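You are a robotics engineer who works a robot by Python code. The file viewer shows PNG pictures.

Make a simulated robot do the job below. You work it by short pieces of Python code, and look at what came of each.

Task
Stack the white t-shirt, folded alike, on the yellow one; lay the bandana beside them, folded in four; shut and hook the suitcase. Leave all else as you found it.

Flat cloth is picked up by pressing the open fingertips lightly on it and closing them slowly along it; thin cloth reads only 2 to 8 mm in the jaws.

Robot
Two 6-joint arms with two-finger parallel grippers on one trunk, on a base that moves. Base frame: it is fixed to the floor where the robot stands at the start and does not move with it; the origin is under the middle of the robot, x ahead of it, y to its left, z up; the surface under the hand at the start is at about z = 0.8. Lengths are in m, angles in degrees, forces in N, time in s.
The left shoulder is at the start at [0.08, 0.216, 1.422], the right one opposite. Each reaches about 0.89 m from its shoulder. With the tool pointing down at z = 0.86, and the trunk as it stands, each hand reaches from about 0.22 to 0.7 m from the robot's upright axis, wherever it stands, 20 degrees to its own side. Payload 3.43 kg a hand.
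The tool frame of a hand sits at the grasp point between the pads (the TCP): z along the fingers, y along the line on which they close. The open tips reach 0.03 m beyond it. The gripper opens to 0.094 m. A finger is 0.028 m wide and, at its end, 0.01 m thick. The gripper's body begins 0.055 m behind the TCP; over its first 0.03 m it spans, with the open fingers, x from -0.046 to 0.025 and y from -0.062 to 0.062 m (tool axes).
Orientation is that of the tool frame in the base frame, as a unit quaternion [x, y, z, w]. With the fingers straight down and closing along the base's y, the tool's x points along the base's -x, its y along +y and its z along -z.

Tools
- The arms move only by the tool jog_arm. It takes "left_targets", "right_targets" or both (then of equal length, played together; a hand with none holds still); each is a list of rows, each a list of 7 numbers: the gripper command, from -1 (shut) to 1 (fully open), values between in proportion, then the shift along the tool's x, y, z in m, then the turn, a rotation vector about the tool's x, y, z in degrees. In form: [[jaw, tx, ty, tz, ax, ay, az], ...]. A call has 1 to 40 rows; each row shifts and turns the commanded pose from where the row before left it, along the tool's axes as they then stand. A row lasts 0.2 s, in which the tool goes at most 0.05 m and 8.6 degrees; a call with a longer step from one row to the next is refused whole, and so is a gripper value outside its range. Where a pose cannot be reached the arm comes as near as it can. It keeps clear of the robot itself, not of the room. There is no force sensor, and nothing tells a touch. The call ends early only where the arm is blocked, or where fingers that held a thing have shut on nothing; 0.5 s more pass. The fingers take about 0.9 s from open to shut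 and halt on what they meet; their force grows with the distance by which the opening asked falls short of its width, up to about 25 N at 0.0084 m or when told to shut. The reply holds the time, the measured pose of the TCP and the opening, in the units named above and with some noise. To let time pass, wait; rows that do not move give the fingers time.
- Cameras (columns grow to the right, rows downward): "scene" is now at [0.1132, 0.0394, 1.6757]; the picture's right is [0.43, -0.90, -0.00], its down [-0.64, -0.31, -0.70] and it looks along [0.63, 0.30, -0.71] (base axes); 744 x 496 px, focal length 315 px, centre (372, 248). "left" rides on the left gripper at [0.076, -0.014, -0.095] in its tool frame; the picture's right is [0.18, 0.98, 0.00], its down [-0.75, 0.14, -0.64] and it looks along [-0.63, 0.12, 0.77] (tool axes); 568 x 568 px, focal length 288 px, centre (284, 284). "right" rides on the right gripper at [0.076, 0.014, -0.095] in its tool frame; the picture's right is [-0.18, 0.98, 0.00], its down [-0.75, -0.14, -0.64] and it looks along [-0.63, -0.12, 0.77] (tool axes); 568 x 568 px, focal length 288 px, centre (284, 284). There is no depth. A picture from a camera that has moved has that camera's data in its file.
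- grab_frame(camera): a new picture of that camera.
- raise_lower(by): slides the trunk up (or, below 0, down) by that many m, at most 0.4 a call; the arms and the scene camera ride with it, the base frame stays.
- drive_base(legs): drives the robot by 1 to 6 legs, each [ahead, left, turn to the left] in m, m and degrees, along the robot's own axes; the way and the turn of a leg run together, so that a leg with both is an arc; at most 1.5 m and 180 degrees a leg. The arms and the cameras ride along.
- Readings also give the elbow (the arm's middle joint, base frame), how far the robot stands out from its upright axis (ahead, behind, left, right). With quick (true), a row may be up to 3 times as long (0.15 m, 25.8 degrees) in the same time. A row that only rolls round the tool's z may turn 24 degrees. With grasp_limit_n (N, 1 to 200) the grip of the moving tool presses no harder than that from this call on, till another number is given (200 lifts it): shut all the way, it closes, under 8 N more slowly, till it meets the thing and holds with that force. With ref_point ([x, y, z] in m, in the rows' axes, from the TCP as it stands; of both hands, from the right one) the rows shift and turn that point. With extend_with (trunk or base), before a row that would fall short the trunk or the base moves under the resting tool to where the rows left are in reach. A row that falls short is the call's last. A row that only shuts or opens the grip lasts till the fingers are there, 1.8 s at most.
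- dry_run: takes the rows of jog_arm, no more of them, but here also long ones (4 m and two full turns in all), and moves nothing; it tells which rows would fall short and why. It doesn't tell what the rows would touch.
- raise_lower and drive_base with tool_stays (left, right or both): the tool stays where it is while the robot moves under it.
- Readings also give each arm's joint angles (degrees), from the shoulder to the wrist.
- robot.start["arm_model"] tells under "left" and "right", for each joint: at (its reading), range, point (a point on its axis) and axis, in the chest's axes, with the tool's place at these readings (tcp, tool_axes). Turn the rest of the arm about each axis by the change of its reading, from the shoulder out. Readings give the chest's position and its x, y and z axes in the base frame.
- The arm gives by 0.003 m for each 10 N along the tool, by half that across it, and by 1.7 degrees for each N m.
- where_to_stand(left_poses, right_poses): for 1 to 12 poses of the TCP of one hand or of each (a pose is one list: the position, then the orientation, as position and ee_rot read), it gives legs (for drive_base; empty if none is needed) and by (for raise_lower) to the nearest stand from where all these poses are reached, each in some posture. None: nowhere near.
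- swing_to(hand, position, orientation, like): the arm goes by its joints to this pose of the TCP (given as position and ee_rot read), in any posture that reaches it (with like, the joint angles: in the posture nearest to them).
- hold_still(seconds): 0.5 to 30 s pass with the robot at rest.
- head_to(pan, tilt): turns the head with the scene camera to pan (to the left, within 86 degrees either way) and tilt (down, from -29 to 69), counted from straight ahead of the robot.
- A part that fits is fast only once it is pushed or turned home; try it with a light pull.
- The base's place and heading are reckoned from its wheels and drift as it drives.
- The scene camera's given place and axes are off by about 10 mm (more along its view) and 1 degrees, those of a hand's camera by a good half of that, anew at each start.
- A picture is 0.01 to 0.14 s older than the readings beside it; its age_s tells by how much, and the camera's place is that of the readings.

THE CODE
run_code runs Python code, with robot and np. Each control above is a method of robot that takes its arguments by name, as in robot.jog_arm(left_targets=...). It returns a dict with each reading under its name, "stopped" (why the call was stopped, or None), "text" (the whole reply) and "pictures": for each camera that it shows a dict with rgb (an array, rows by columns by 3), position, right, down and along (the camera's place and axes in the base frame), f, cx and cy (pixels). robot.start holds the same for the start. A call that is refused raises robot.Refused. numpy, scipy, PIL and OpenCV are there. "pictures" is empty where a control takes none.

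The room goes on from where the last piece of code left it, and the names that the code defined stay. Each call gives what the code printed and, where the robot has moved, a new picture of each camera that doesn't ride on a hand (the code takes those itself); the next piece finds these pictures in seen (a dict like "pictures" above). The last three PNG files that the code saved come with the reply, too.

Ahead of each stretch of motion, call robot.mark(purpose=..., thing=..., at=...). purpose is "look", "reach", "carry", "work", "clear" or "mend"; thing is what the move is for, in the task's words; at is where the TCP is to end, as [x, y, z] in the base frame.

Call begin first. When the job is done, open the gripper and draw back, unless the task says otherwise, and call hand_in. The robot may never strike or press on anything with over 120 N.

Request:
begin()

```text
The code runs in /workdir/runs/start0.
time: 0.0
left_position: [0.5717, 0.2551, 0.9995]
left_ee_rot: [0.0, 1.0, 0.0, 0.0]
left_opening: 0.094
left_joint angles: [4.6, 25.2, 0.0, 88.7, 0.0, -114.0, -4.6]
left_elbow: [0.267, 0.231, 1.11]
right_position: [0.5794, -0.1866, 0.9843]
right_ee_rot: [0.001, 1.0, 0.0, -0.001]
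right_opening: 0.094
right_joint angles: [-3.3, 25.7, 0.0, 85.1, 0.0, -110.9, 3.4]
right_elbow: [0.27, -0.205, 1.111]
trunk travel left (down, up): [-0.753, 0.087]
robot x, y, heading: [-0.0028, 0.0013, -0.4]
stands out: [0.63, 0.39, 0.37, 0.36]
chest position: [0.0004, 0.0, 1.4218]
chest axes: [[1.0, 0.0, -0.0003], [0.0, 1.0, 0.0], [0.0003, 0.0, 1.0]]
head pan, tilt: [25.5, 45.4]
at 0 s; pictures: scene
```

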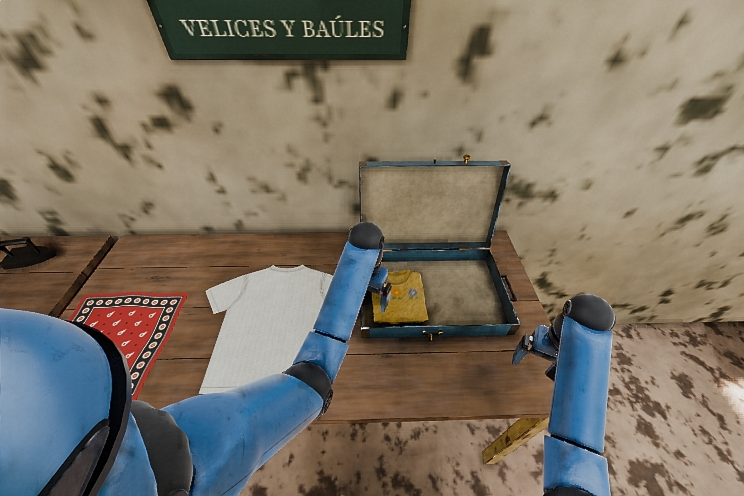

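```python
import json
from PIL import Image
s=robot.start
for k,v in s.items():
    if k not in('pictures','text'): print(k, v)
for k,p in s['pictures'].items():
    print(k,{a:b for a,b in p.items() if a!='rgb'})
def save(p,name,scale=1,crop=None):
    im=Image.fromarray(p['rgb'] if isinstance(p,dict) else p)
    if crop: im=im.crop(crop)
    if scale!=1: im=im.resize((int(im.width*scale),int(im.height*scale)),Image.LANCZOS)
    im.save(name)
r=robot.grab_frame(camera='left'); print(r.keys()); L0=r['pictures']['left']; save(L0,'l.png')
r=robot.grab_frame(camera='right'); R0=r['pictures']['right']; save(R0,'r.png')
S0=s['pictures']['scene']; save(S0,'s.png',2)
print({a:b for a,b in L0.items() if a!='rgb'})
```

```text
stopped None
time 0.0
left_position [0.5717, 0.2551, 0.9995]
left_ee_rot [0.0, 1.0, 0.0, 0.0]
left_opening 0.094
left_joint angles [4.6, 25.2, 0.0, 88.7, 0.0, -114.0, -4.6]
left_elbow [0.267, 0.231, 1.11]
right_position [0.5794, -0.1866, 0.9843]
right_ee_rot [0.001, 1.0, 0.0, -0.001]
right_opening 0.094
right_joint angles [-3.3, 25.7, 0.0, 85.1, 0.0, -110.9, 3.4]
right_elbow [0.27, -0.205, 1.111]
trunk travel left (down, up) [-0.753, 0.087]
robot x, y, heading [-0.0028, 0.0013, -0.4]
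stands out [0.63, 0.39, 0.37, 0.36]
chest position [0.0004, 0.0, 1.4218]
chest axes [[1.0, 0.0, -0.0003], [0.0, 1.0, 0.0], [0.0003, 0.0, 1.0]]
head pan, tilt [25.5, 45.4]
arm_model {'left': {'at': [4.59, 25.2, 0.0, 88.74, -0.01, -113.96, -4.58], 'range': [[-107.0, 107.0], [-66.0, 124.0], [0.0, 0.0], [2.0, 147.0], [-164.0, 164.0], [-115.0, 115.0], [-172.0, 172.0]], 'point': [[0.0796, 0.2156, 0.1021], [0.0796, 0.2156, 0.0002], [0.1258, 0.2193, -0.0981], [0.2669, 0.2306, -0.3119], [0.3744, 0.2393, -0.3045], [0.5711, 0.2551, -0.2168], [0.5711, 0.2551, -0.2868]], 'axis': [[-0.0003, 0.0, 1.0], [0.08, -0.9968, 0.0], [0.0, 0.0, 0.0], [0.08, -0.9968, 0.0], [-0.9109, -0.0731, -0.406], [0.0801, -0.9968, -0.0002], [0.0001, -0.0002, 1.0]], 'slides': [False, False, False, False, False, False, False], 'tcp': [0.5711, 0.2551, -0.4218], 'tool_axes': [[-1.0, -0.0002, 0.0001], [-0.0002, 1.0, 0.0002], [-0.0001, 0.0002, -1.0]]}, 'right': {'at': [-3.33, 25.68, 0.0, 85.13, 0.0, -110.92, 3.39], 'range': [[-107.0, 107.0], [-66.0, 124.0], [0.0, 0.0], [2.0, 147.0], [-164.0, 164.0], [-115.0, 115.0], [-172.0, 172.0]], 'point': [[0.0796, -0.2157, 0.1021], [0.0796, -0.2157, 0.0002], [0.1267, -0.2129, -0.0978], [0.2698, -0.2046, -0.3103], [0.3777, -0.1983, -0.3088], [0.5792, -0.1866, -0.232], [0.5791, -0.1866, -0.302]], 'axis': [[0.0003, 0.0, -1.0], [0.058, -0.9983, 0.0], [0.0, 0.0, 0.0], [0.058, -0.9983, 0.0], [0.9331, 0.0542, 0.3555], [0.058, -0.9983, 0.0], [-0.0017, -0.0001, -1.0]], 'slides': [False, False, False, False, False, False, False], 'tcp': [0.5789, -0.1866, -0.437], 'tool_axes': [[-1.0, 0.0012, 0.0017], [0.0012, 1.0, -0.0001], [-0.0017, -0.0001, -1.0]]}}
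scene {'position': array([0.1132, 0.0394, 1.6757]), 'right': array([ 4.300e-01, -9.028e-01, -1.000e-04]), 'down': array([-0.6429, -0.3062, -0.7021]), 'along': array([ 0.6338,  0.302 , -0.7121]), 'f': 314.9, 'cx': 372.0, 'cy': 248.0, 'age_s': 0.113}
right {'position': array([ 0.5042, -0.172 ,  1.0798]), 'right': array([0.1854, 0.9827, 0.0011]), 'down': array([ 0.7548, -0.1431,  0.6401]), 'along': array([ 0.6292, -0.1179, -0.7683]), 'f': 288.2, 'cx': 284.0, 'cy': 284.0, 'age_s': 0.116}
left {'position': array([0.495 , 0.2406, 1.0947]), 'right': array([-0.1843,  0.9829,  0.0018]), 'down': array([0.7538, 0.1402, 0.6421]), 'along': array([ 0.6308,  0.1196, -0.7667]), 'f': 288.2, 'cx': 284.0, 'cy': 284.0, 'age_s': 0.107}
dict_keys(['stopped', 'text', 'taken', 'pictures'])
{'position': array([0.495 , 0.2406, 1.0947]), 'right': array([-0.1843,  0.9829,  0.0018]), 'down': array([0.7538, 0.1402, 0.6421]), 'along': array([ 0.6308,  0.1196, -0.7667]), 'f': 288.2, 'cx': 284.0, 'cy': 284.0, 'age_s': 0.107}
at 0 s; pictures: l.png, r.png, s.png
```

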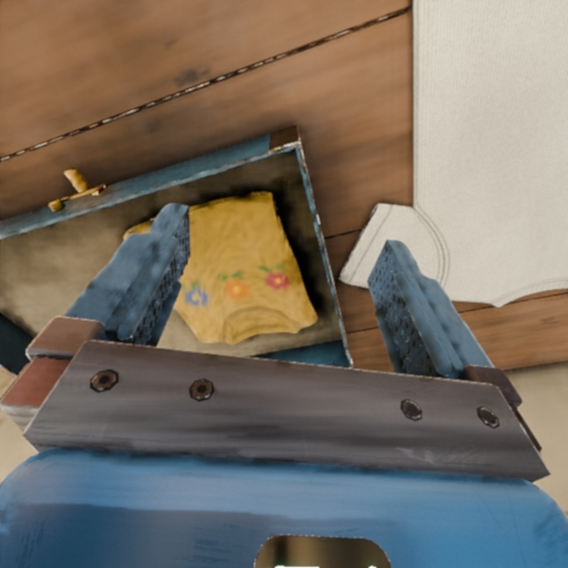

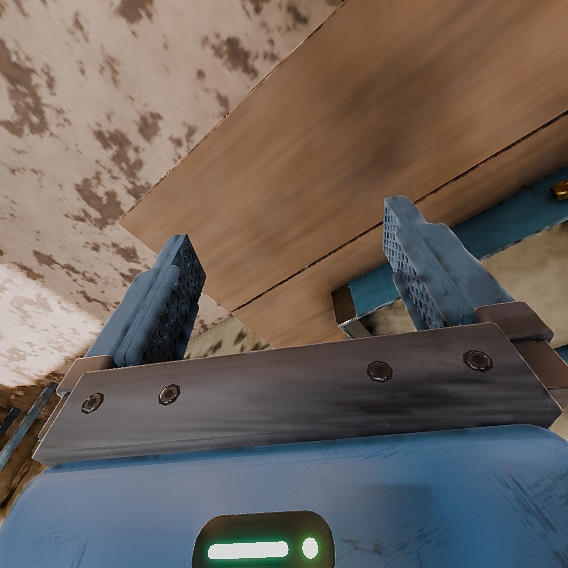

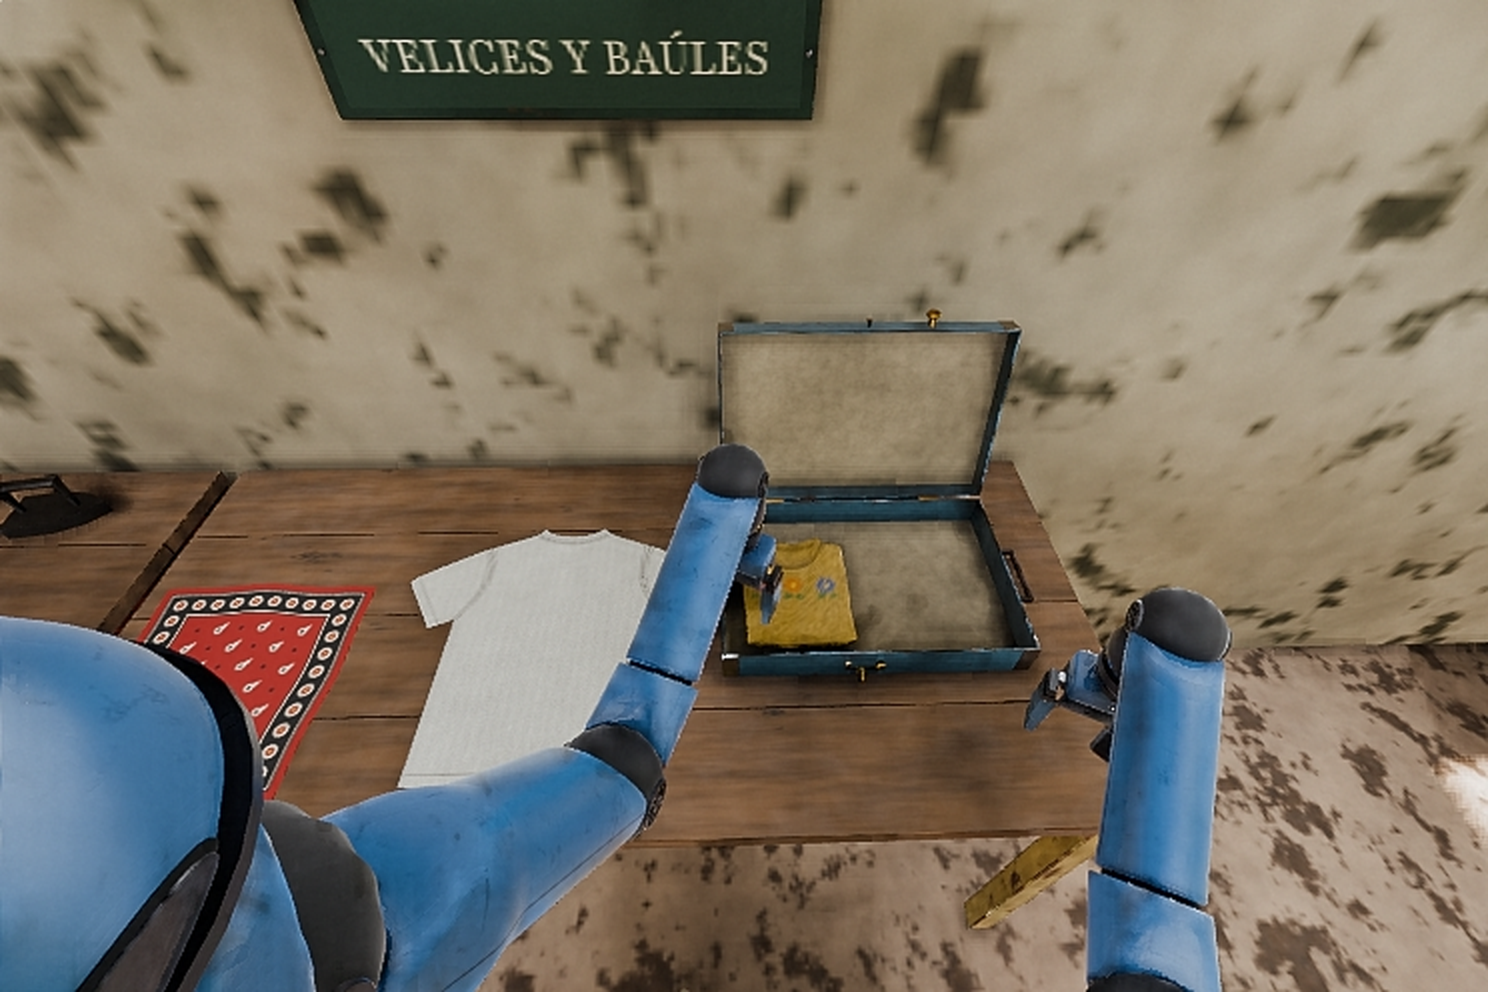

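```python
import cv2
from scipy.spatial.transform import Rotation as Rot
def ray(p,u,v):
    d=p['along']+p['right']*(u-p['cx'])/p['f']+p['down']*(v-p['cy'])/p['f']
    return np.array(p['position']),d/np.linalg.norm(d)
def onz(p,u,v,z=0.8):
    o,d=ray(p,u,v); return o+d*(z-o[2])/d[2]
def proj(p,X):
    X=np.asarray(X,float)-p['position']
    w=X@p['along']
    return np.stack([p['cx']+p['f']*(X@p['right'])/w,p['cy']+p['f']*(X@p['down'])/w],-1)
def tri(*obs):
    A=np.zeros((3,3));b=np.zeros(3)
    for p,u,v in obs:
        o,d=ray(p,u,v);M=np.eye(3)-np.outer(d,d);A+=M;b+=M@o
    X=np.linalg.solve(A,b)
    return X,[np.round(proj(p,X)-[u,v],1) for p,u,v in obs]
np.set_printoptions(precision=4,suppress=True,linewidth=160)
for n,(u,v) in dict(tfl=(315,424),tfr=(548,416),tbr=(506,231),tbl=(119,236),shirt_hemL=(199,393),slvL1=(206,291),slvL2=(214,314),armpitL=(227,310),neckL=(273,265),neckR=(303,265),band1=(187,294),band2=(84,295),band3=(137,398),caseFL=(362,336),caseFR=(516,334)).items():
    print(n,onz(S0,u,v))
# triangulate
print(tri((S0,519.5,324),(R0,338,324)))
print(tri((S0,361.5,328),(L0,299,144)))
print(tri((S0,373.5,322),(L0,271,192)))
print(tri((S0,412.5,293),(L0,197,296)))
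print(tri((S0,396,292),(L0,236,289)))
print(tri((S0,303,265),(L0,499,306)))
save(S0,'s.png',5,(340,140,540,350))
save(L0,'l.png',3,(20,100,400,380))
```

```text
tfl [0.2691 0.2727 0.8   ]
tfr [ 0.5412 -0.2555  0.8   ]
tbr [ 1.2191 -0.0459  0.8   ]
tbl [0.513  1.3671 0.8   ]
shirt_hemL [0.1991 0.5951 0.8   ]
slvL1 [0.4593 0.8373 0.8   ]
slvL2 [0.4019 0.7435 0.8   ]
armpitL [0.4317 0.7165 0.8   ]
neckL [0.6549 0.7041 0.8   ]
neckR [0.7027 0.6037 0.8   ]
band1 [0.422  0.8861 0.8   ]
band2 [0.2682 1.1994 0.8   ]
band3 [0.1188 0.7339 0.8   ]
caseFL [0.5379 0.2757 0.8   ]
caseFR [ 0.7476 -0.149   0.8   ]
(array([ 0.7634, -0.1509,  0.8426]), [array([ 2.5, -1.2]), array([ 3.6, -5.7])])
(array([0.5523, 0.2735, 0.8295]), [array([ 3.1, -0.5]), array([10.2, -5.1])])
(array([0.5971, 0.2548, 0.82  ]), [array([ 2.9, -2.2]), array([ 7.4, -9.4])])
(array([0.7193, 0.1847, 0.8577]), [array([-0.1, -1.3]), array([-1.1, -3.7])])
(array([0.6818, 0.2277, 0.8815]), [array([-0.1, -0.9]), array([-0.9, -2.9])])
(array([0.7288, 0.6202, 0.7766]), [array([ 1.2, -2. ]), array([ 2.4, -5.3])])
at 0 s; pictures: s.png, l.png
```

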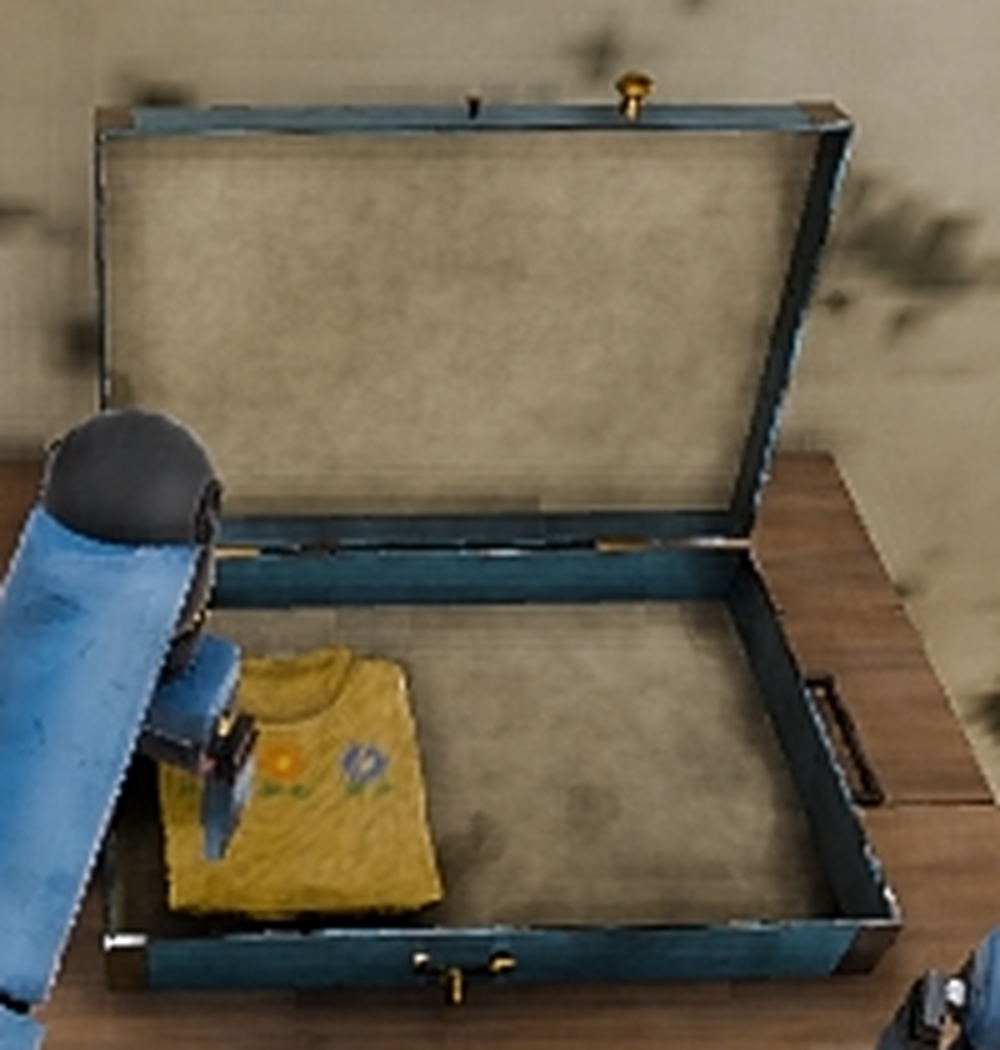

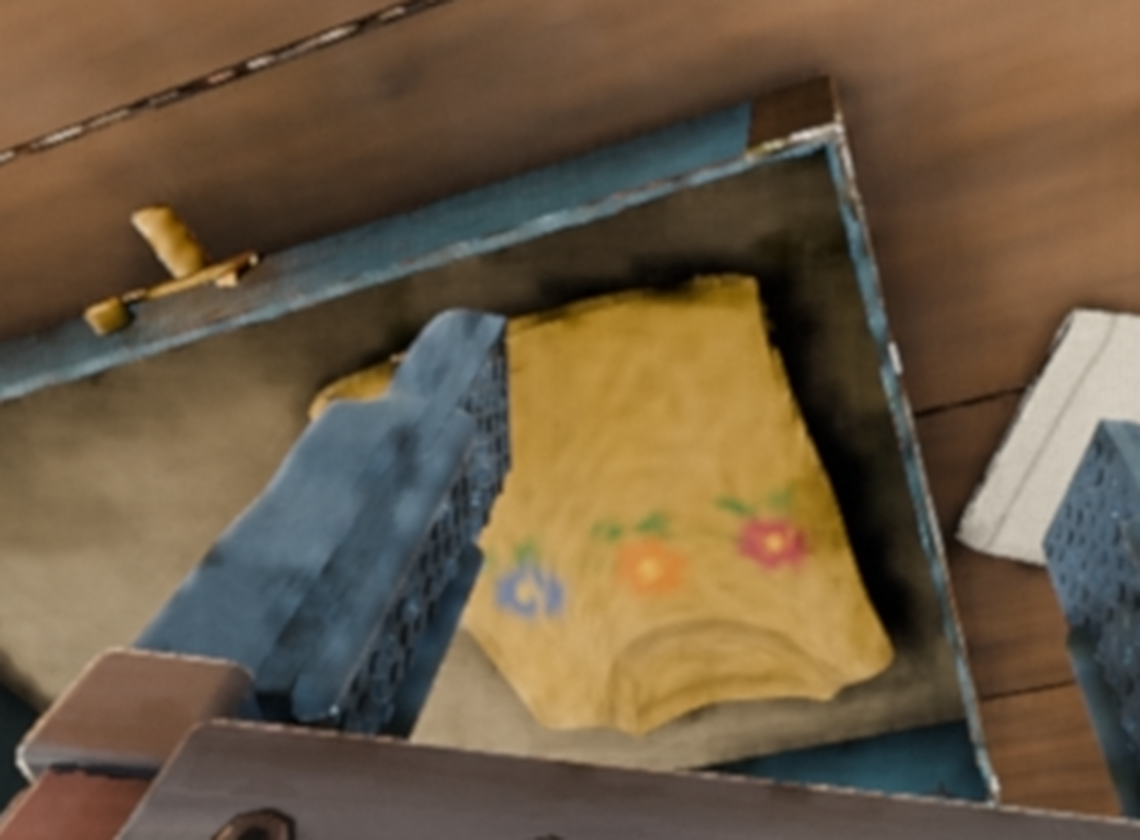

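```python
robot.mark(purpose='look',thing='floor and table before the white t-shirt',at=[0.5717,0.2551,0.9995])
r=robot.head_to(pan=0,tilt=66)
print(r['text'])
S1=robot.grab_frame(camera='scene')['pictures']['scene']; save(S1,'s.png',2)
print({a:b for a,b in S1.items() if a!='rgb'})
```

```text
time: 1.3
left_position: [0.5716, 0.2551, 0.9995]
left_ee_rot: [0.0, 1.0, 0.0, 0.0]
left_opening: 0.094
left_joint angles: [4.6, 25.2, 0.0, 88.7, 0.0, -114.0, -4.6]
left_elbow: [0.267, 0.231, 1.11]
right_position: [0.5793, -0.1866, 0.9843]
right_ee_rot: [0.001, 1.0, 0.0, -0.001]
right_opening: 0.094
right_joint angles: [-3.3, 25.7, 0.0, 85.1, 0.0, -110.9, 3.4]
right_elbow: [0.27, -0.205, 1.111]
trunk travel left (down, up): [-0.753, 0.087]
robot x, y, heading: [-0.0028, 0.0013, -0.4]
stands out: [0.63, 0.39, 0.37, 0.36]
chest position: [0.0003, 0.0, 1.4218]
chest axes: [[1.0, 0.0, -0.0002], [0.0, 1.0, 0.0], [0.0002, 0.0, 1.0]]
head pan, tilt: [-0.1, 66.0]
{'position': array([ 0.0959, -0.0001,  1.6471]), 'right': array([-0.0012, -1.    ,  0.    ]), 'down': array([-0.9137,  0.0011, -0.4063]), 'along': array([ 0.4063, -0.0005, -0.9137]), 'f': 314.9, 'cx': 372.0, 'cy': 248.0, 'age_s': 0.11}
at 1 s; pictures: scene, s.png
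```

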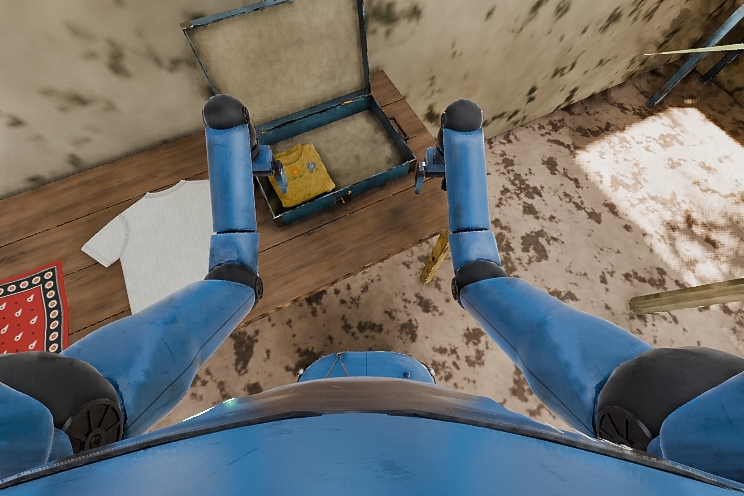

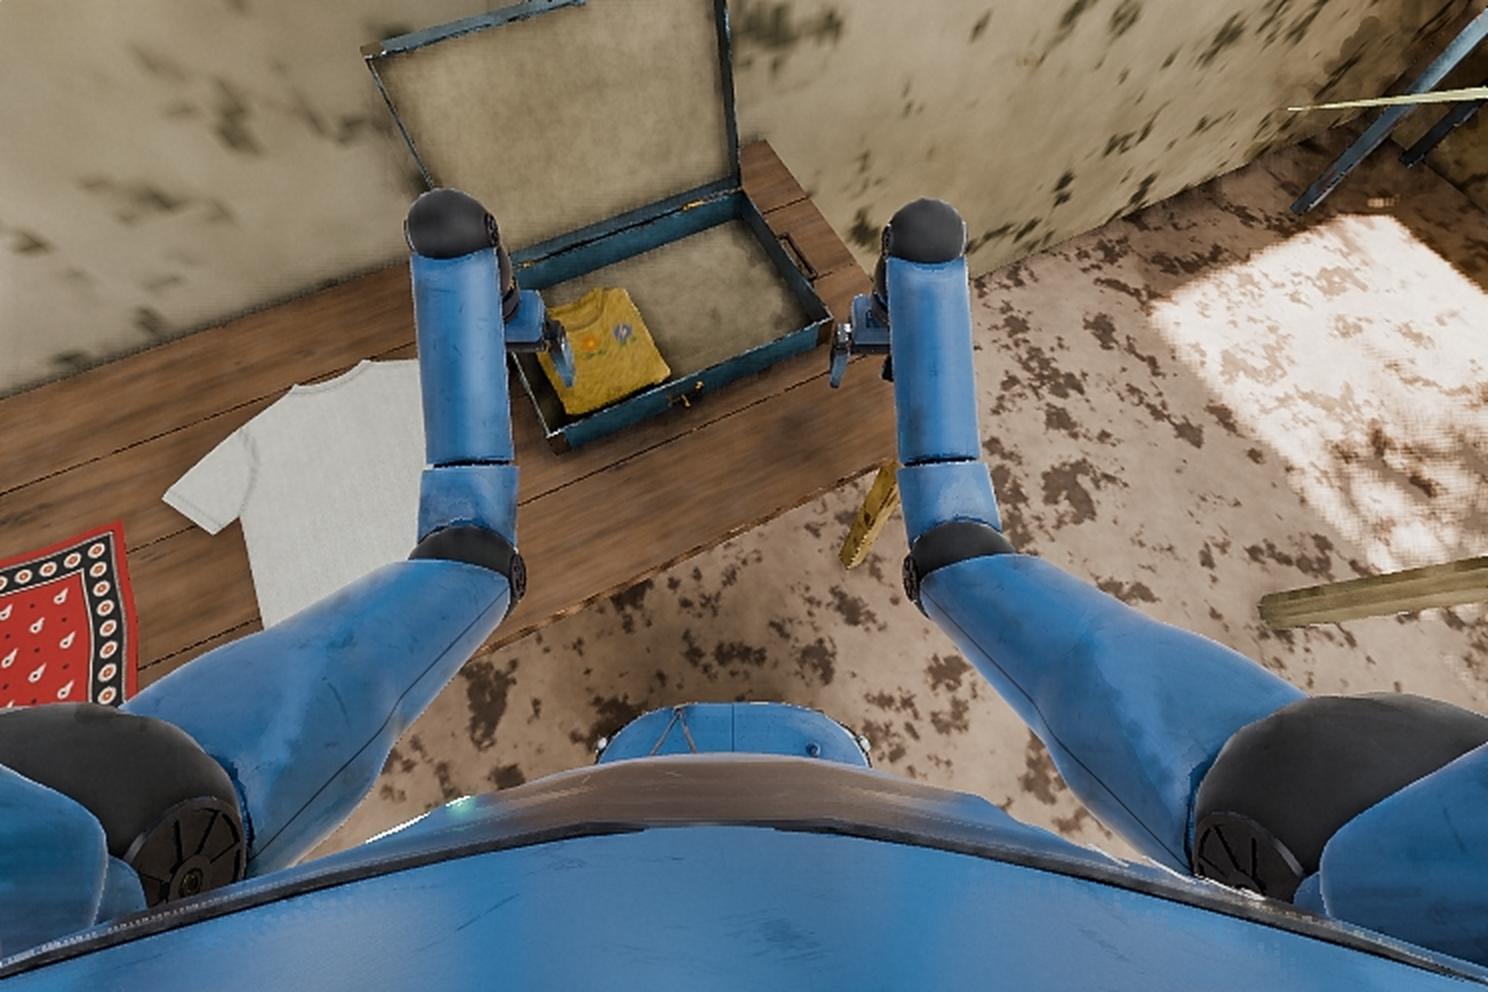

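```python
from scipy.optimize import least_squares
AM=robot.start['arm_model']
JI=[0,1,3,4,5,6]
def fk(h,q):
    m=AM[h];R=np.eye(3);t=np.zeros(3);pts=[]
    for i in range(7):
        p=np.array(m['point'][i]);pts.append(R@p+t)
        ax=np.array(m['axis'][i])
        if np.linalg.norm(ax)<.5: continue
        Ri=Rot.from_rotvec(ax/np.linalg.norm(ax)*np.radians(q[i]-m['at'][i])).as_matrix()
        t=R@(p-Ri@p)+t;R=R@Ri
    return R@np.array(m['tcp'])+t,R@np.array(m['tool_axes']).T,np.array(pts)
def ik(h,P,R,q0=None):
    m=AM[h];q0=np.array(m['at'] if q0 is None else q0,float)
    lo=np.array(m['range'])[JI,0];hi=np.array(m['range'])[JI,1]
    def f(x):
        q=np.zeros(7);q[JI]=x;p,r,_=fk(h,q)
        return np.r_[(p-P)*1000,Rot.from_matrix(r@R.T).as_rotvec()*200]
    s=least_squares(f,np.clip(q0[JI],lo+.01,hi-.01),bounds=(lo,hi),max_nfev=60)
    q=np.zeros(7);q[JI]=s.x
    return q,np.linalg.norm(s.fun)
D=np.diag([-1.,1,-1])
def ori(yaw=0,out=0,side=0,spin=0):
    # tool down; spin about own axis, side: tips toward +y, out: tips toward +x, then yaw
    return (Rot.from_euler('z',yaw,degrees=True)*Rot.from_euler('y',-out,degrees=True)*Rot.from_euler('x',side,degrees=True)*Rot.from_euler('z',spin,degrees=True)).as_matrix()@D
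TH=np.radians(27.0)
A=np.array([np.cos(TH),np.sin(TH),0]);B=np.array([-np.sin(TH),np.cos(TH),0])
def ab(P): P=np.asarray(P);return np.array([P@A,P@B,P[2]])
for n,p,(u,v) in [('tf1',S1,(245,323)),('tf2',S1,(445,231)),('tb1',S1,(0,200)),('tb2',S1,(383,70)),('slv1',S1,(81,249)),('slv2',S1,(107,267)),('pit',S1,(120,258)),('side',S1,(132,314)),('nL',S1,(147,193)),('nR',S1,(181,180)),('b1',S1,(61,260))]:
    print(n,ab(onz(p,u,v)))
for cz in (1.42,1.35,1.3,1.25,1.2):
  print('chest',cz)
  a0,b0=0.15,0.275
  for h,(a,b,z),o in [('right',(0.78,0.51,.83),0),('right',(0.78,0.51,.83),20),('right',(0.78,0.36,.99),20),('right',(0.78,0.2,.84),20),('left',(0.46,0.43,.83),0),('left',(0.46,0.36,.91),0),('left',(0.46,0.28,.84),0),('left',(0.88,0.33,.84),25)]:
    q,e=ik(h,np.array([a-a0,b-b0,z-cz]),ori(out=o));print(' ',h,a,b,z,o,np.round(q),round(e,1))
```

```text
tf1 [0.3801 0.1854 0.8   ]
tf2 [ 0.3706 -0.4367  0.8   ]
tb1 [1.1032 0.7556 0.8   ]
tb2 [ 1.0833 -0.6022  0.8   ]
slv1 [0.8073 0.5482 0.8   ]
slv2 [0.7135 0.4887 0.8   ]
pit [0.7254 0.4509 0.8   ]
side [0.5417 0.449  0.8   ]
nL [0.9187 0.3371 0.8   ]
nR [0.9197 0.2286 0.8   ]
b1 [0.7967 0.604  0.8   ]
chest 1.42
  right 0.78 0.51 0.83 0 [-39.  53.   0.  12.   0. -50.  39.] 97.4
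  right 0.78 0.51 0.83 20 [-42.  51.   0.  12. -17. -40.  52.] 71.6
  right 0.78 0.36 0.99 20 [-32.  37.   0.  65. -10. -85.  31.] 0.0
  right 0.78 0.2 0.84 20 [-16.  26.   0.  57.  -6. -64.  18.] 0.0
  left 0.46 0.43 0.83 0 [-15. -19.   0. 110.   0. -91.  15.] 0.0
  left 0.46 0.36 0.91 0 [ -30.  -14.    0.  120.    0. -107.   30.] 0.0
  left 0.46 0.28 0.84 0 [-42.  -7.   0. 102.   0. -95.  42.] 0.0
  left 0.88 0.33 0.84 25 [-16.  50.   0.  12. -10. -36.  23.] 20.0
chest 1.35
  right 0.78 0.51 0.83 0 [-39.  58.   0.  12.   0. -58.  39.] 70.9
  right 0.78 0.51 0.83 20 [-43.  56.   0.  12. -16. -48.  50.] 41.6
  right 0.78 0.36 0.99 20 [-32.  40.   0.  73. -10. -95.  29.] 0.0
  right 0.78 0.2 0.84 20 [-16.  24.   0.  73.  -6. -77.  17.] 0.0
  left 0.46 0.43 0.83 0 [ -15.  -18.    0.  122.    0. -104.   15.] 0.0
  left 0.46 0.36 0.91 0 [ -30.  -13.    0.  131.    0. -115.   30.] 14.0
  left 0.46 0.28 0.84 0 [ -42.   -6.    0.  113.    0. -107.   42.] 0.0
  left 0.88 0.33 0.84 25 [-16.  44.   0.  36.  -8. -56.  19.] 0.0
chest 1.3
  right 0.78 0.51 0.83 0 [-39.  62.   0.  12.   0. -65.  39.] 55.4
  right 0.78 0.51 0.83 20 [-43.  61.   0.  12. -16. -55.  49.] 24.1
  right 0.78 0.36 0.99 20 [ -32.   42.    0.   77.  -11. -102.   28.] 0.0
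  right 0.78 0.2 0.84 20 [-16.  25.   0.  81.  -6. -86.  16.] 0.0
  left 0.46 0.43 0.83 0 [ -15.  -17.    0.  130.    0. -114.   15.] 0.0
  left 0.46 0.36 0.91 0 [ -30.  -15.    0.  139.    0. -115.   30.] 40.3
  left 0.46 0.28 0.84 0 [ -42.   -5.    0.  121.    0. -115.   42.] 4.6
  left 0.88 0.33 0.84 25 [-16.  41.   0.  50.  -7. -68.  17.] 0.0
chest 1.25
  right 0.78 0.51 0.83 0 [-39.  66.   0.  12.   0. -71.  39.] 42.9
  right 0.78 0.51 0.83 20 [-43.  65.   0.  12. -15. -61.  48.] 9.8
  right 0.78 0.36 0.99 20 [ -32.   46.    0.   80.  -11. -108.   27.] 0.0
  right 0.78 0.2 0.84 20 [-16.  26.   0.  87.  -6. -94.  15.] 0.0
  left 0.46 0.43 0.83 0 [ -15.  -18.    0.  138.    0. -115.   15.] 22.2
  left 0.46 0.36 0.91 0 [ -30.  -16.    0.  147.    0. -115.   30.] 66.5
  left 0.46 0.28 0.84 0 [ -42.   -6.    0.  129.    0. -115.   42.] 31.7
  left 0.88 0.33 0.84 25 [-16.  41.   0.  59.  -7. -77.  16.] 0.0
chest 1.2
  right 0.78 0.51 0.83 0 [-39.  71.   0.  12.   0. -76.  39.] 33.1
  right 0.78 0.51 0.83 20 [-43.  65.   0.  21. -14. -72.  46.] 0.0
  right 0.78 0.36 0.99 20 [ -32.   51.    0.   81.  -11. -114.   26.] 0.0
  right 0.78 0.2 0.84 20 [ -16.   29.    0.   92.   -6. -102.   14.] 0.0
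  left 0.46 0.43 0.83 0 [ -15.  -20.    0.  146.    0. -115.   15.] 48.0
  left 0.46 0.36 0.91 0 [ -30.  -12.    0.  147.    0. -115.   30.] 97.7
  left 0.46 0.28 0.84 0 [ -42.   -7.    0.  136.    0. -115.   42.] 58.3
  left 0.88 0.33 0.84 25 [-16.  43.   0.  66.  -7. -84.  15.] 0.0
at 1 s; pictures: none, as the robot has not moved
```

```python
ST={}
def upd(r):
    for k,v in r.items():
        if k not in('pictures','text'): ST[k]=v
    return r
upd(r)
def arc_leg(dx,dy,dth):
    t=np.radians(dth)
    if abs(t)<1e-4: return [float(dx),float(dy),0.]
    V=np.array([[np.sin(t),-(1-np.cos(t))],[1-np.cos(t),np.sin(t)]])/t
    v=np.linalg.solve(V,[dx,dy]);return [float(v[0]),float(v[1]),float(dth)]
def W(a,b,z): return a*A+b*B+np.array([0,0,z])
def snap(c): return robot.grab_frame(camera=c)['pictures'][c]
p=W(0.17,0.38,0)
robot.mark(purpose='reach',thing='white t-shirt',at=W(0.74,0.63,1.0).tolist())
r=upd(robot.drive_base(legs=[arc_leg(p[0],p[1],27.0)]))
print(r['text']);print(p)
S2=snap('scene');L2=snap('left');R2=snap('right')
save(S2,'s.png',2);save(L2,'l.png',1.5);save(R2,'r.png',1.5)
```

```text
time: 4.4
left_position: [0.3738, 0.9078, 0.9987]
left_ee_rot: [-0.232, 0.973, -0.001, -0.001]
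left_opening: 0.094
left_joint angles: [4.6, 25.2, 0.0, 88.6, 0.0, -113.9, -4.6]
left_elbow: [0.113, 0.748, 1.11]
right_position: [0.5793, 0.5166, 0.9844]
right_ee_rot: [-0.231, 0.973, -0.001, -0.001]
right_opening: 0.094
right_joint angles: [-3.3, 25.7, 0.0, 85.2, 0.0, -110.9, 3.4]
right_elbow: [0.312, 0.36, 1.111]
trunk travel left (down, up): [-0.753, 0.087]
robot x, y, heading: [-0.0243, 0.4216, 27.0]
stands out: [0.63, 0.4, 0.35, 0.32]
chest position: [-0.0218, 0.4231, 1.4218]
chest axes: [[0.8929, 0.4503, -0.0003], [-0.4503, 0.8929, -0.0012], [-0.0003, 0.0012, 1.0]]
head pan, tilt: [-0.1, 66.0]
[-0.021   0.4158  0.    ]
at 4 s; pictures: scene, s.png, l.png, r.png
```

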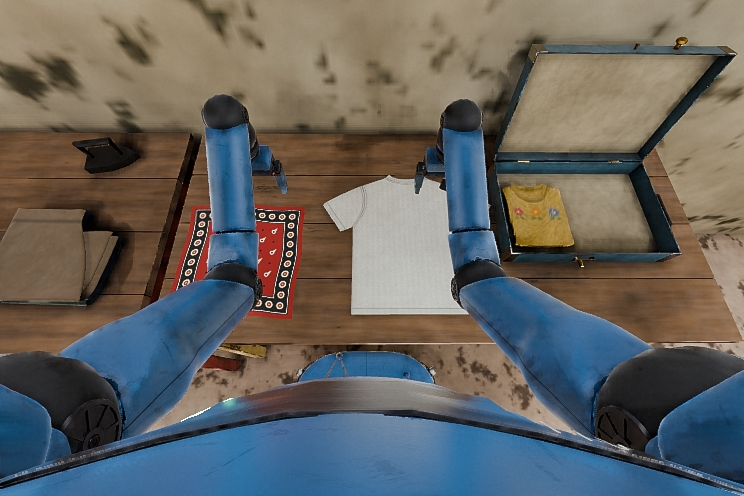

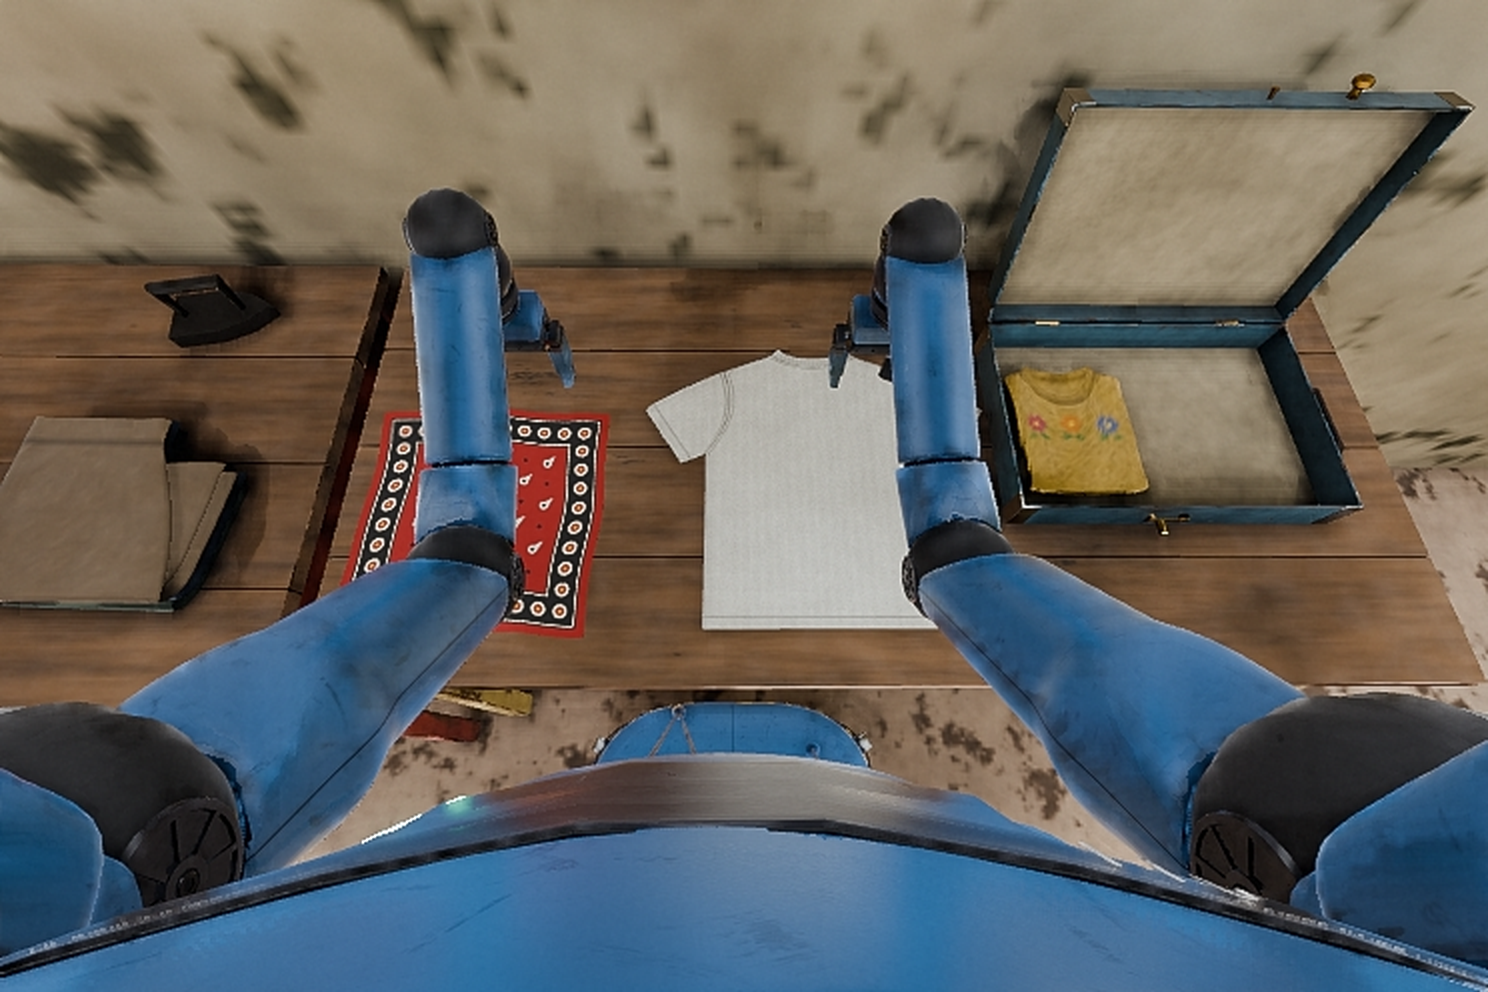

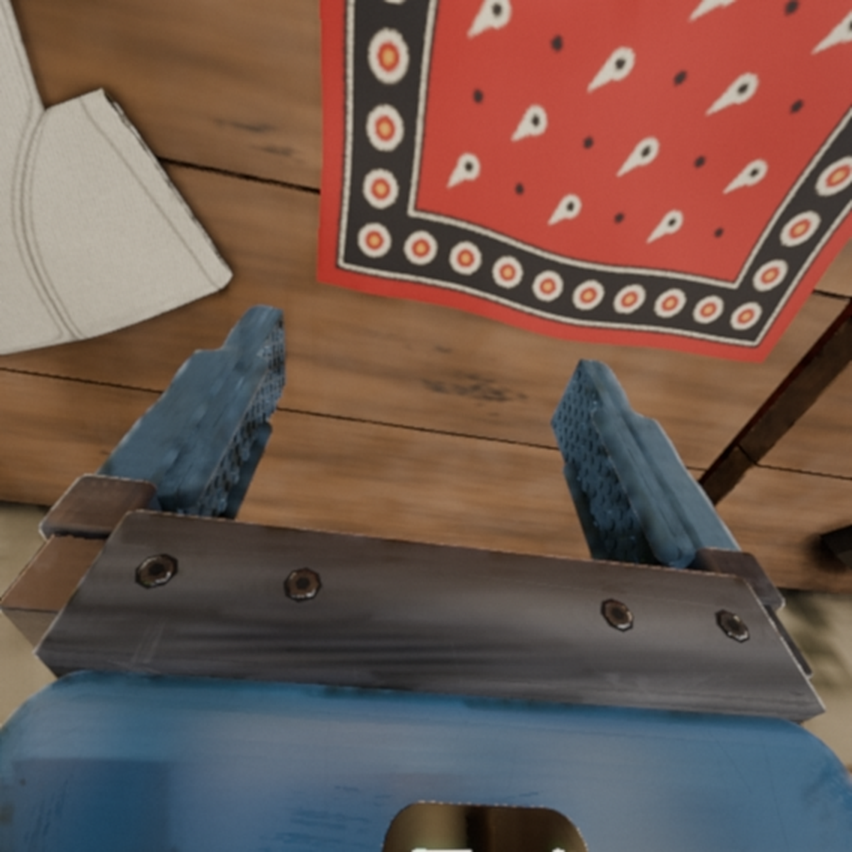

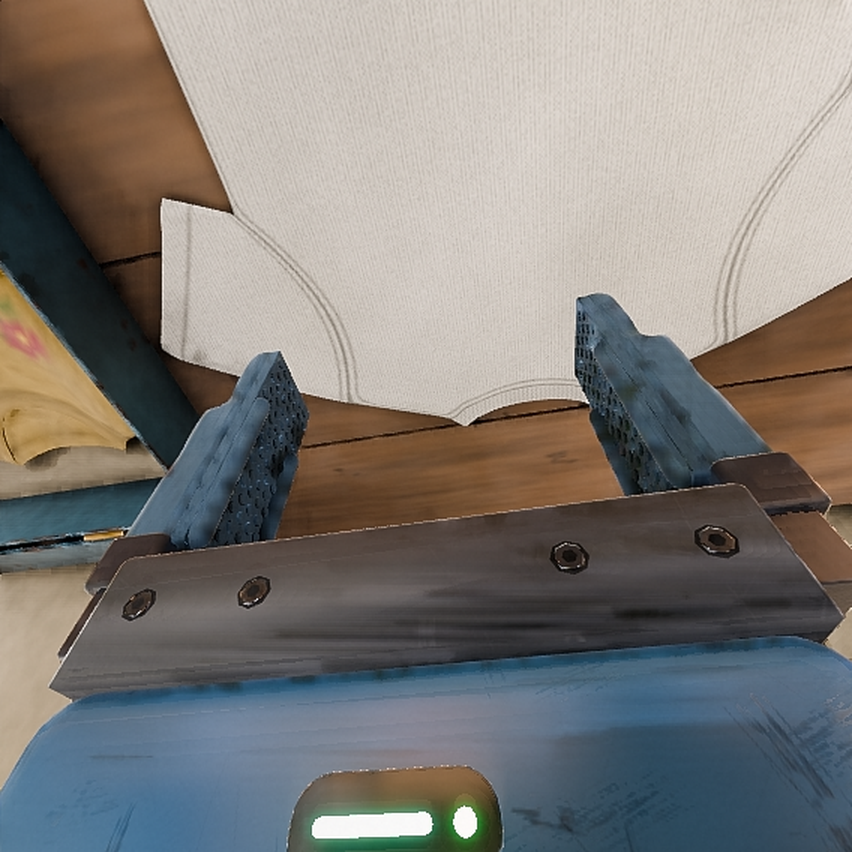

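```python
from PIL import ImageDraw
def zoom(p,box,sc,name,step=20):
    rgb=p['rgb'] if isinstance(p,dict) else p
    im=Image.fromarray(rgb).crop(box).resize((int((box[2]-box[0])*sc),int((box[3]-box[1])*sc)),Image.BICUBIC)
    d=ImageDraw.Draw(im)
    for u in range(-(-box[0]//step)*step,box[2],step):
        x=(u+.5-box[0])*sc;d.line([(x,0),(x,8)],fill=(0,255,0));d.text((x+2,8),str(u),fill=(0,255,0))
    for v in range(-(-box[1]//step)*step,box[3],step):
        y=(v+.5-box[1])*sc;d.line([(0,y),(8,y)],fill=(0,255,0));d.text((10,y-4),str(v),fill=(0,255,0))
    im.save(name)
def topview(p,z=0.8,a=(0.35,1.0),b=(-0.5,1.0),res=0.001,name=None,grid=0.05):
    aa=np.arange(a[1],a[0],-res);bb=np.arange(b[1],b[0],-res)
    X=aa[:,None,None]*A+bb[None,:,None]*B+np.array([0,0,z])
    uv=(proj(p,X)-0.5).astype(np.float32)
    w=(X-p['position'])@p['along'];uv[w<0.01]=-10
    out=cv2.remap(p['rgb'],uv[...,0],uv[...,1],cv2.INTER_CUBIC)
    if name:
        im=Image.fromarray(out);d=ImageDraw.Draw(im,'RGBA')
        for x in np.arange(np.ceil(a[0]/grid-1e-6)*grid,a[1],grid):
            y=(a[1]-x)/res;d.line([(0,y),(im.width,y)],fill=(0,255,255,70));d.text((2,y-11),'%.2f'%x,fill=(0,255,0,255))
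        for x in np.arange(np.ceil(b[0]/grid-1e-6)*grid,b[1],grid):
            y=(b[1]-x)/res;d.line([(y,0),(y,im.height)],fill=(0,255,255,70));d.text((y+2,2),'%.2f'%x,fill=(0,255,0,255))
        im.save(name)
    return out
zoom(S2,(240,160,500,330),5,'a.png')
zoom(L2,(0,20,200,250),5,'b.png')
zoom(S2,(480,140,700,280),6,'c.png')
```

```text
at 4 s; pictures: a.png, b.png, c.png
```

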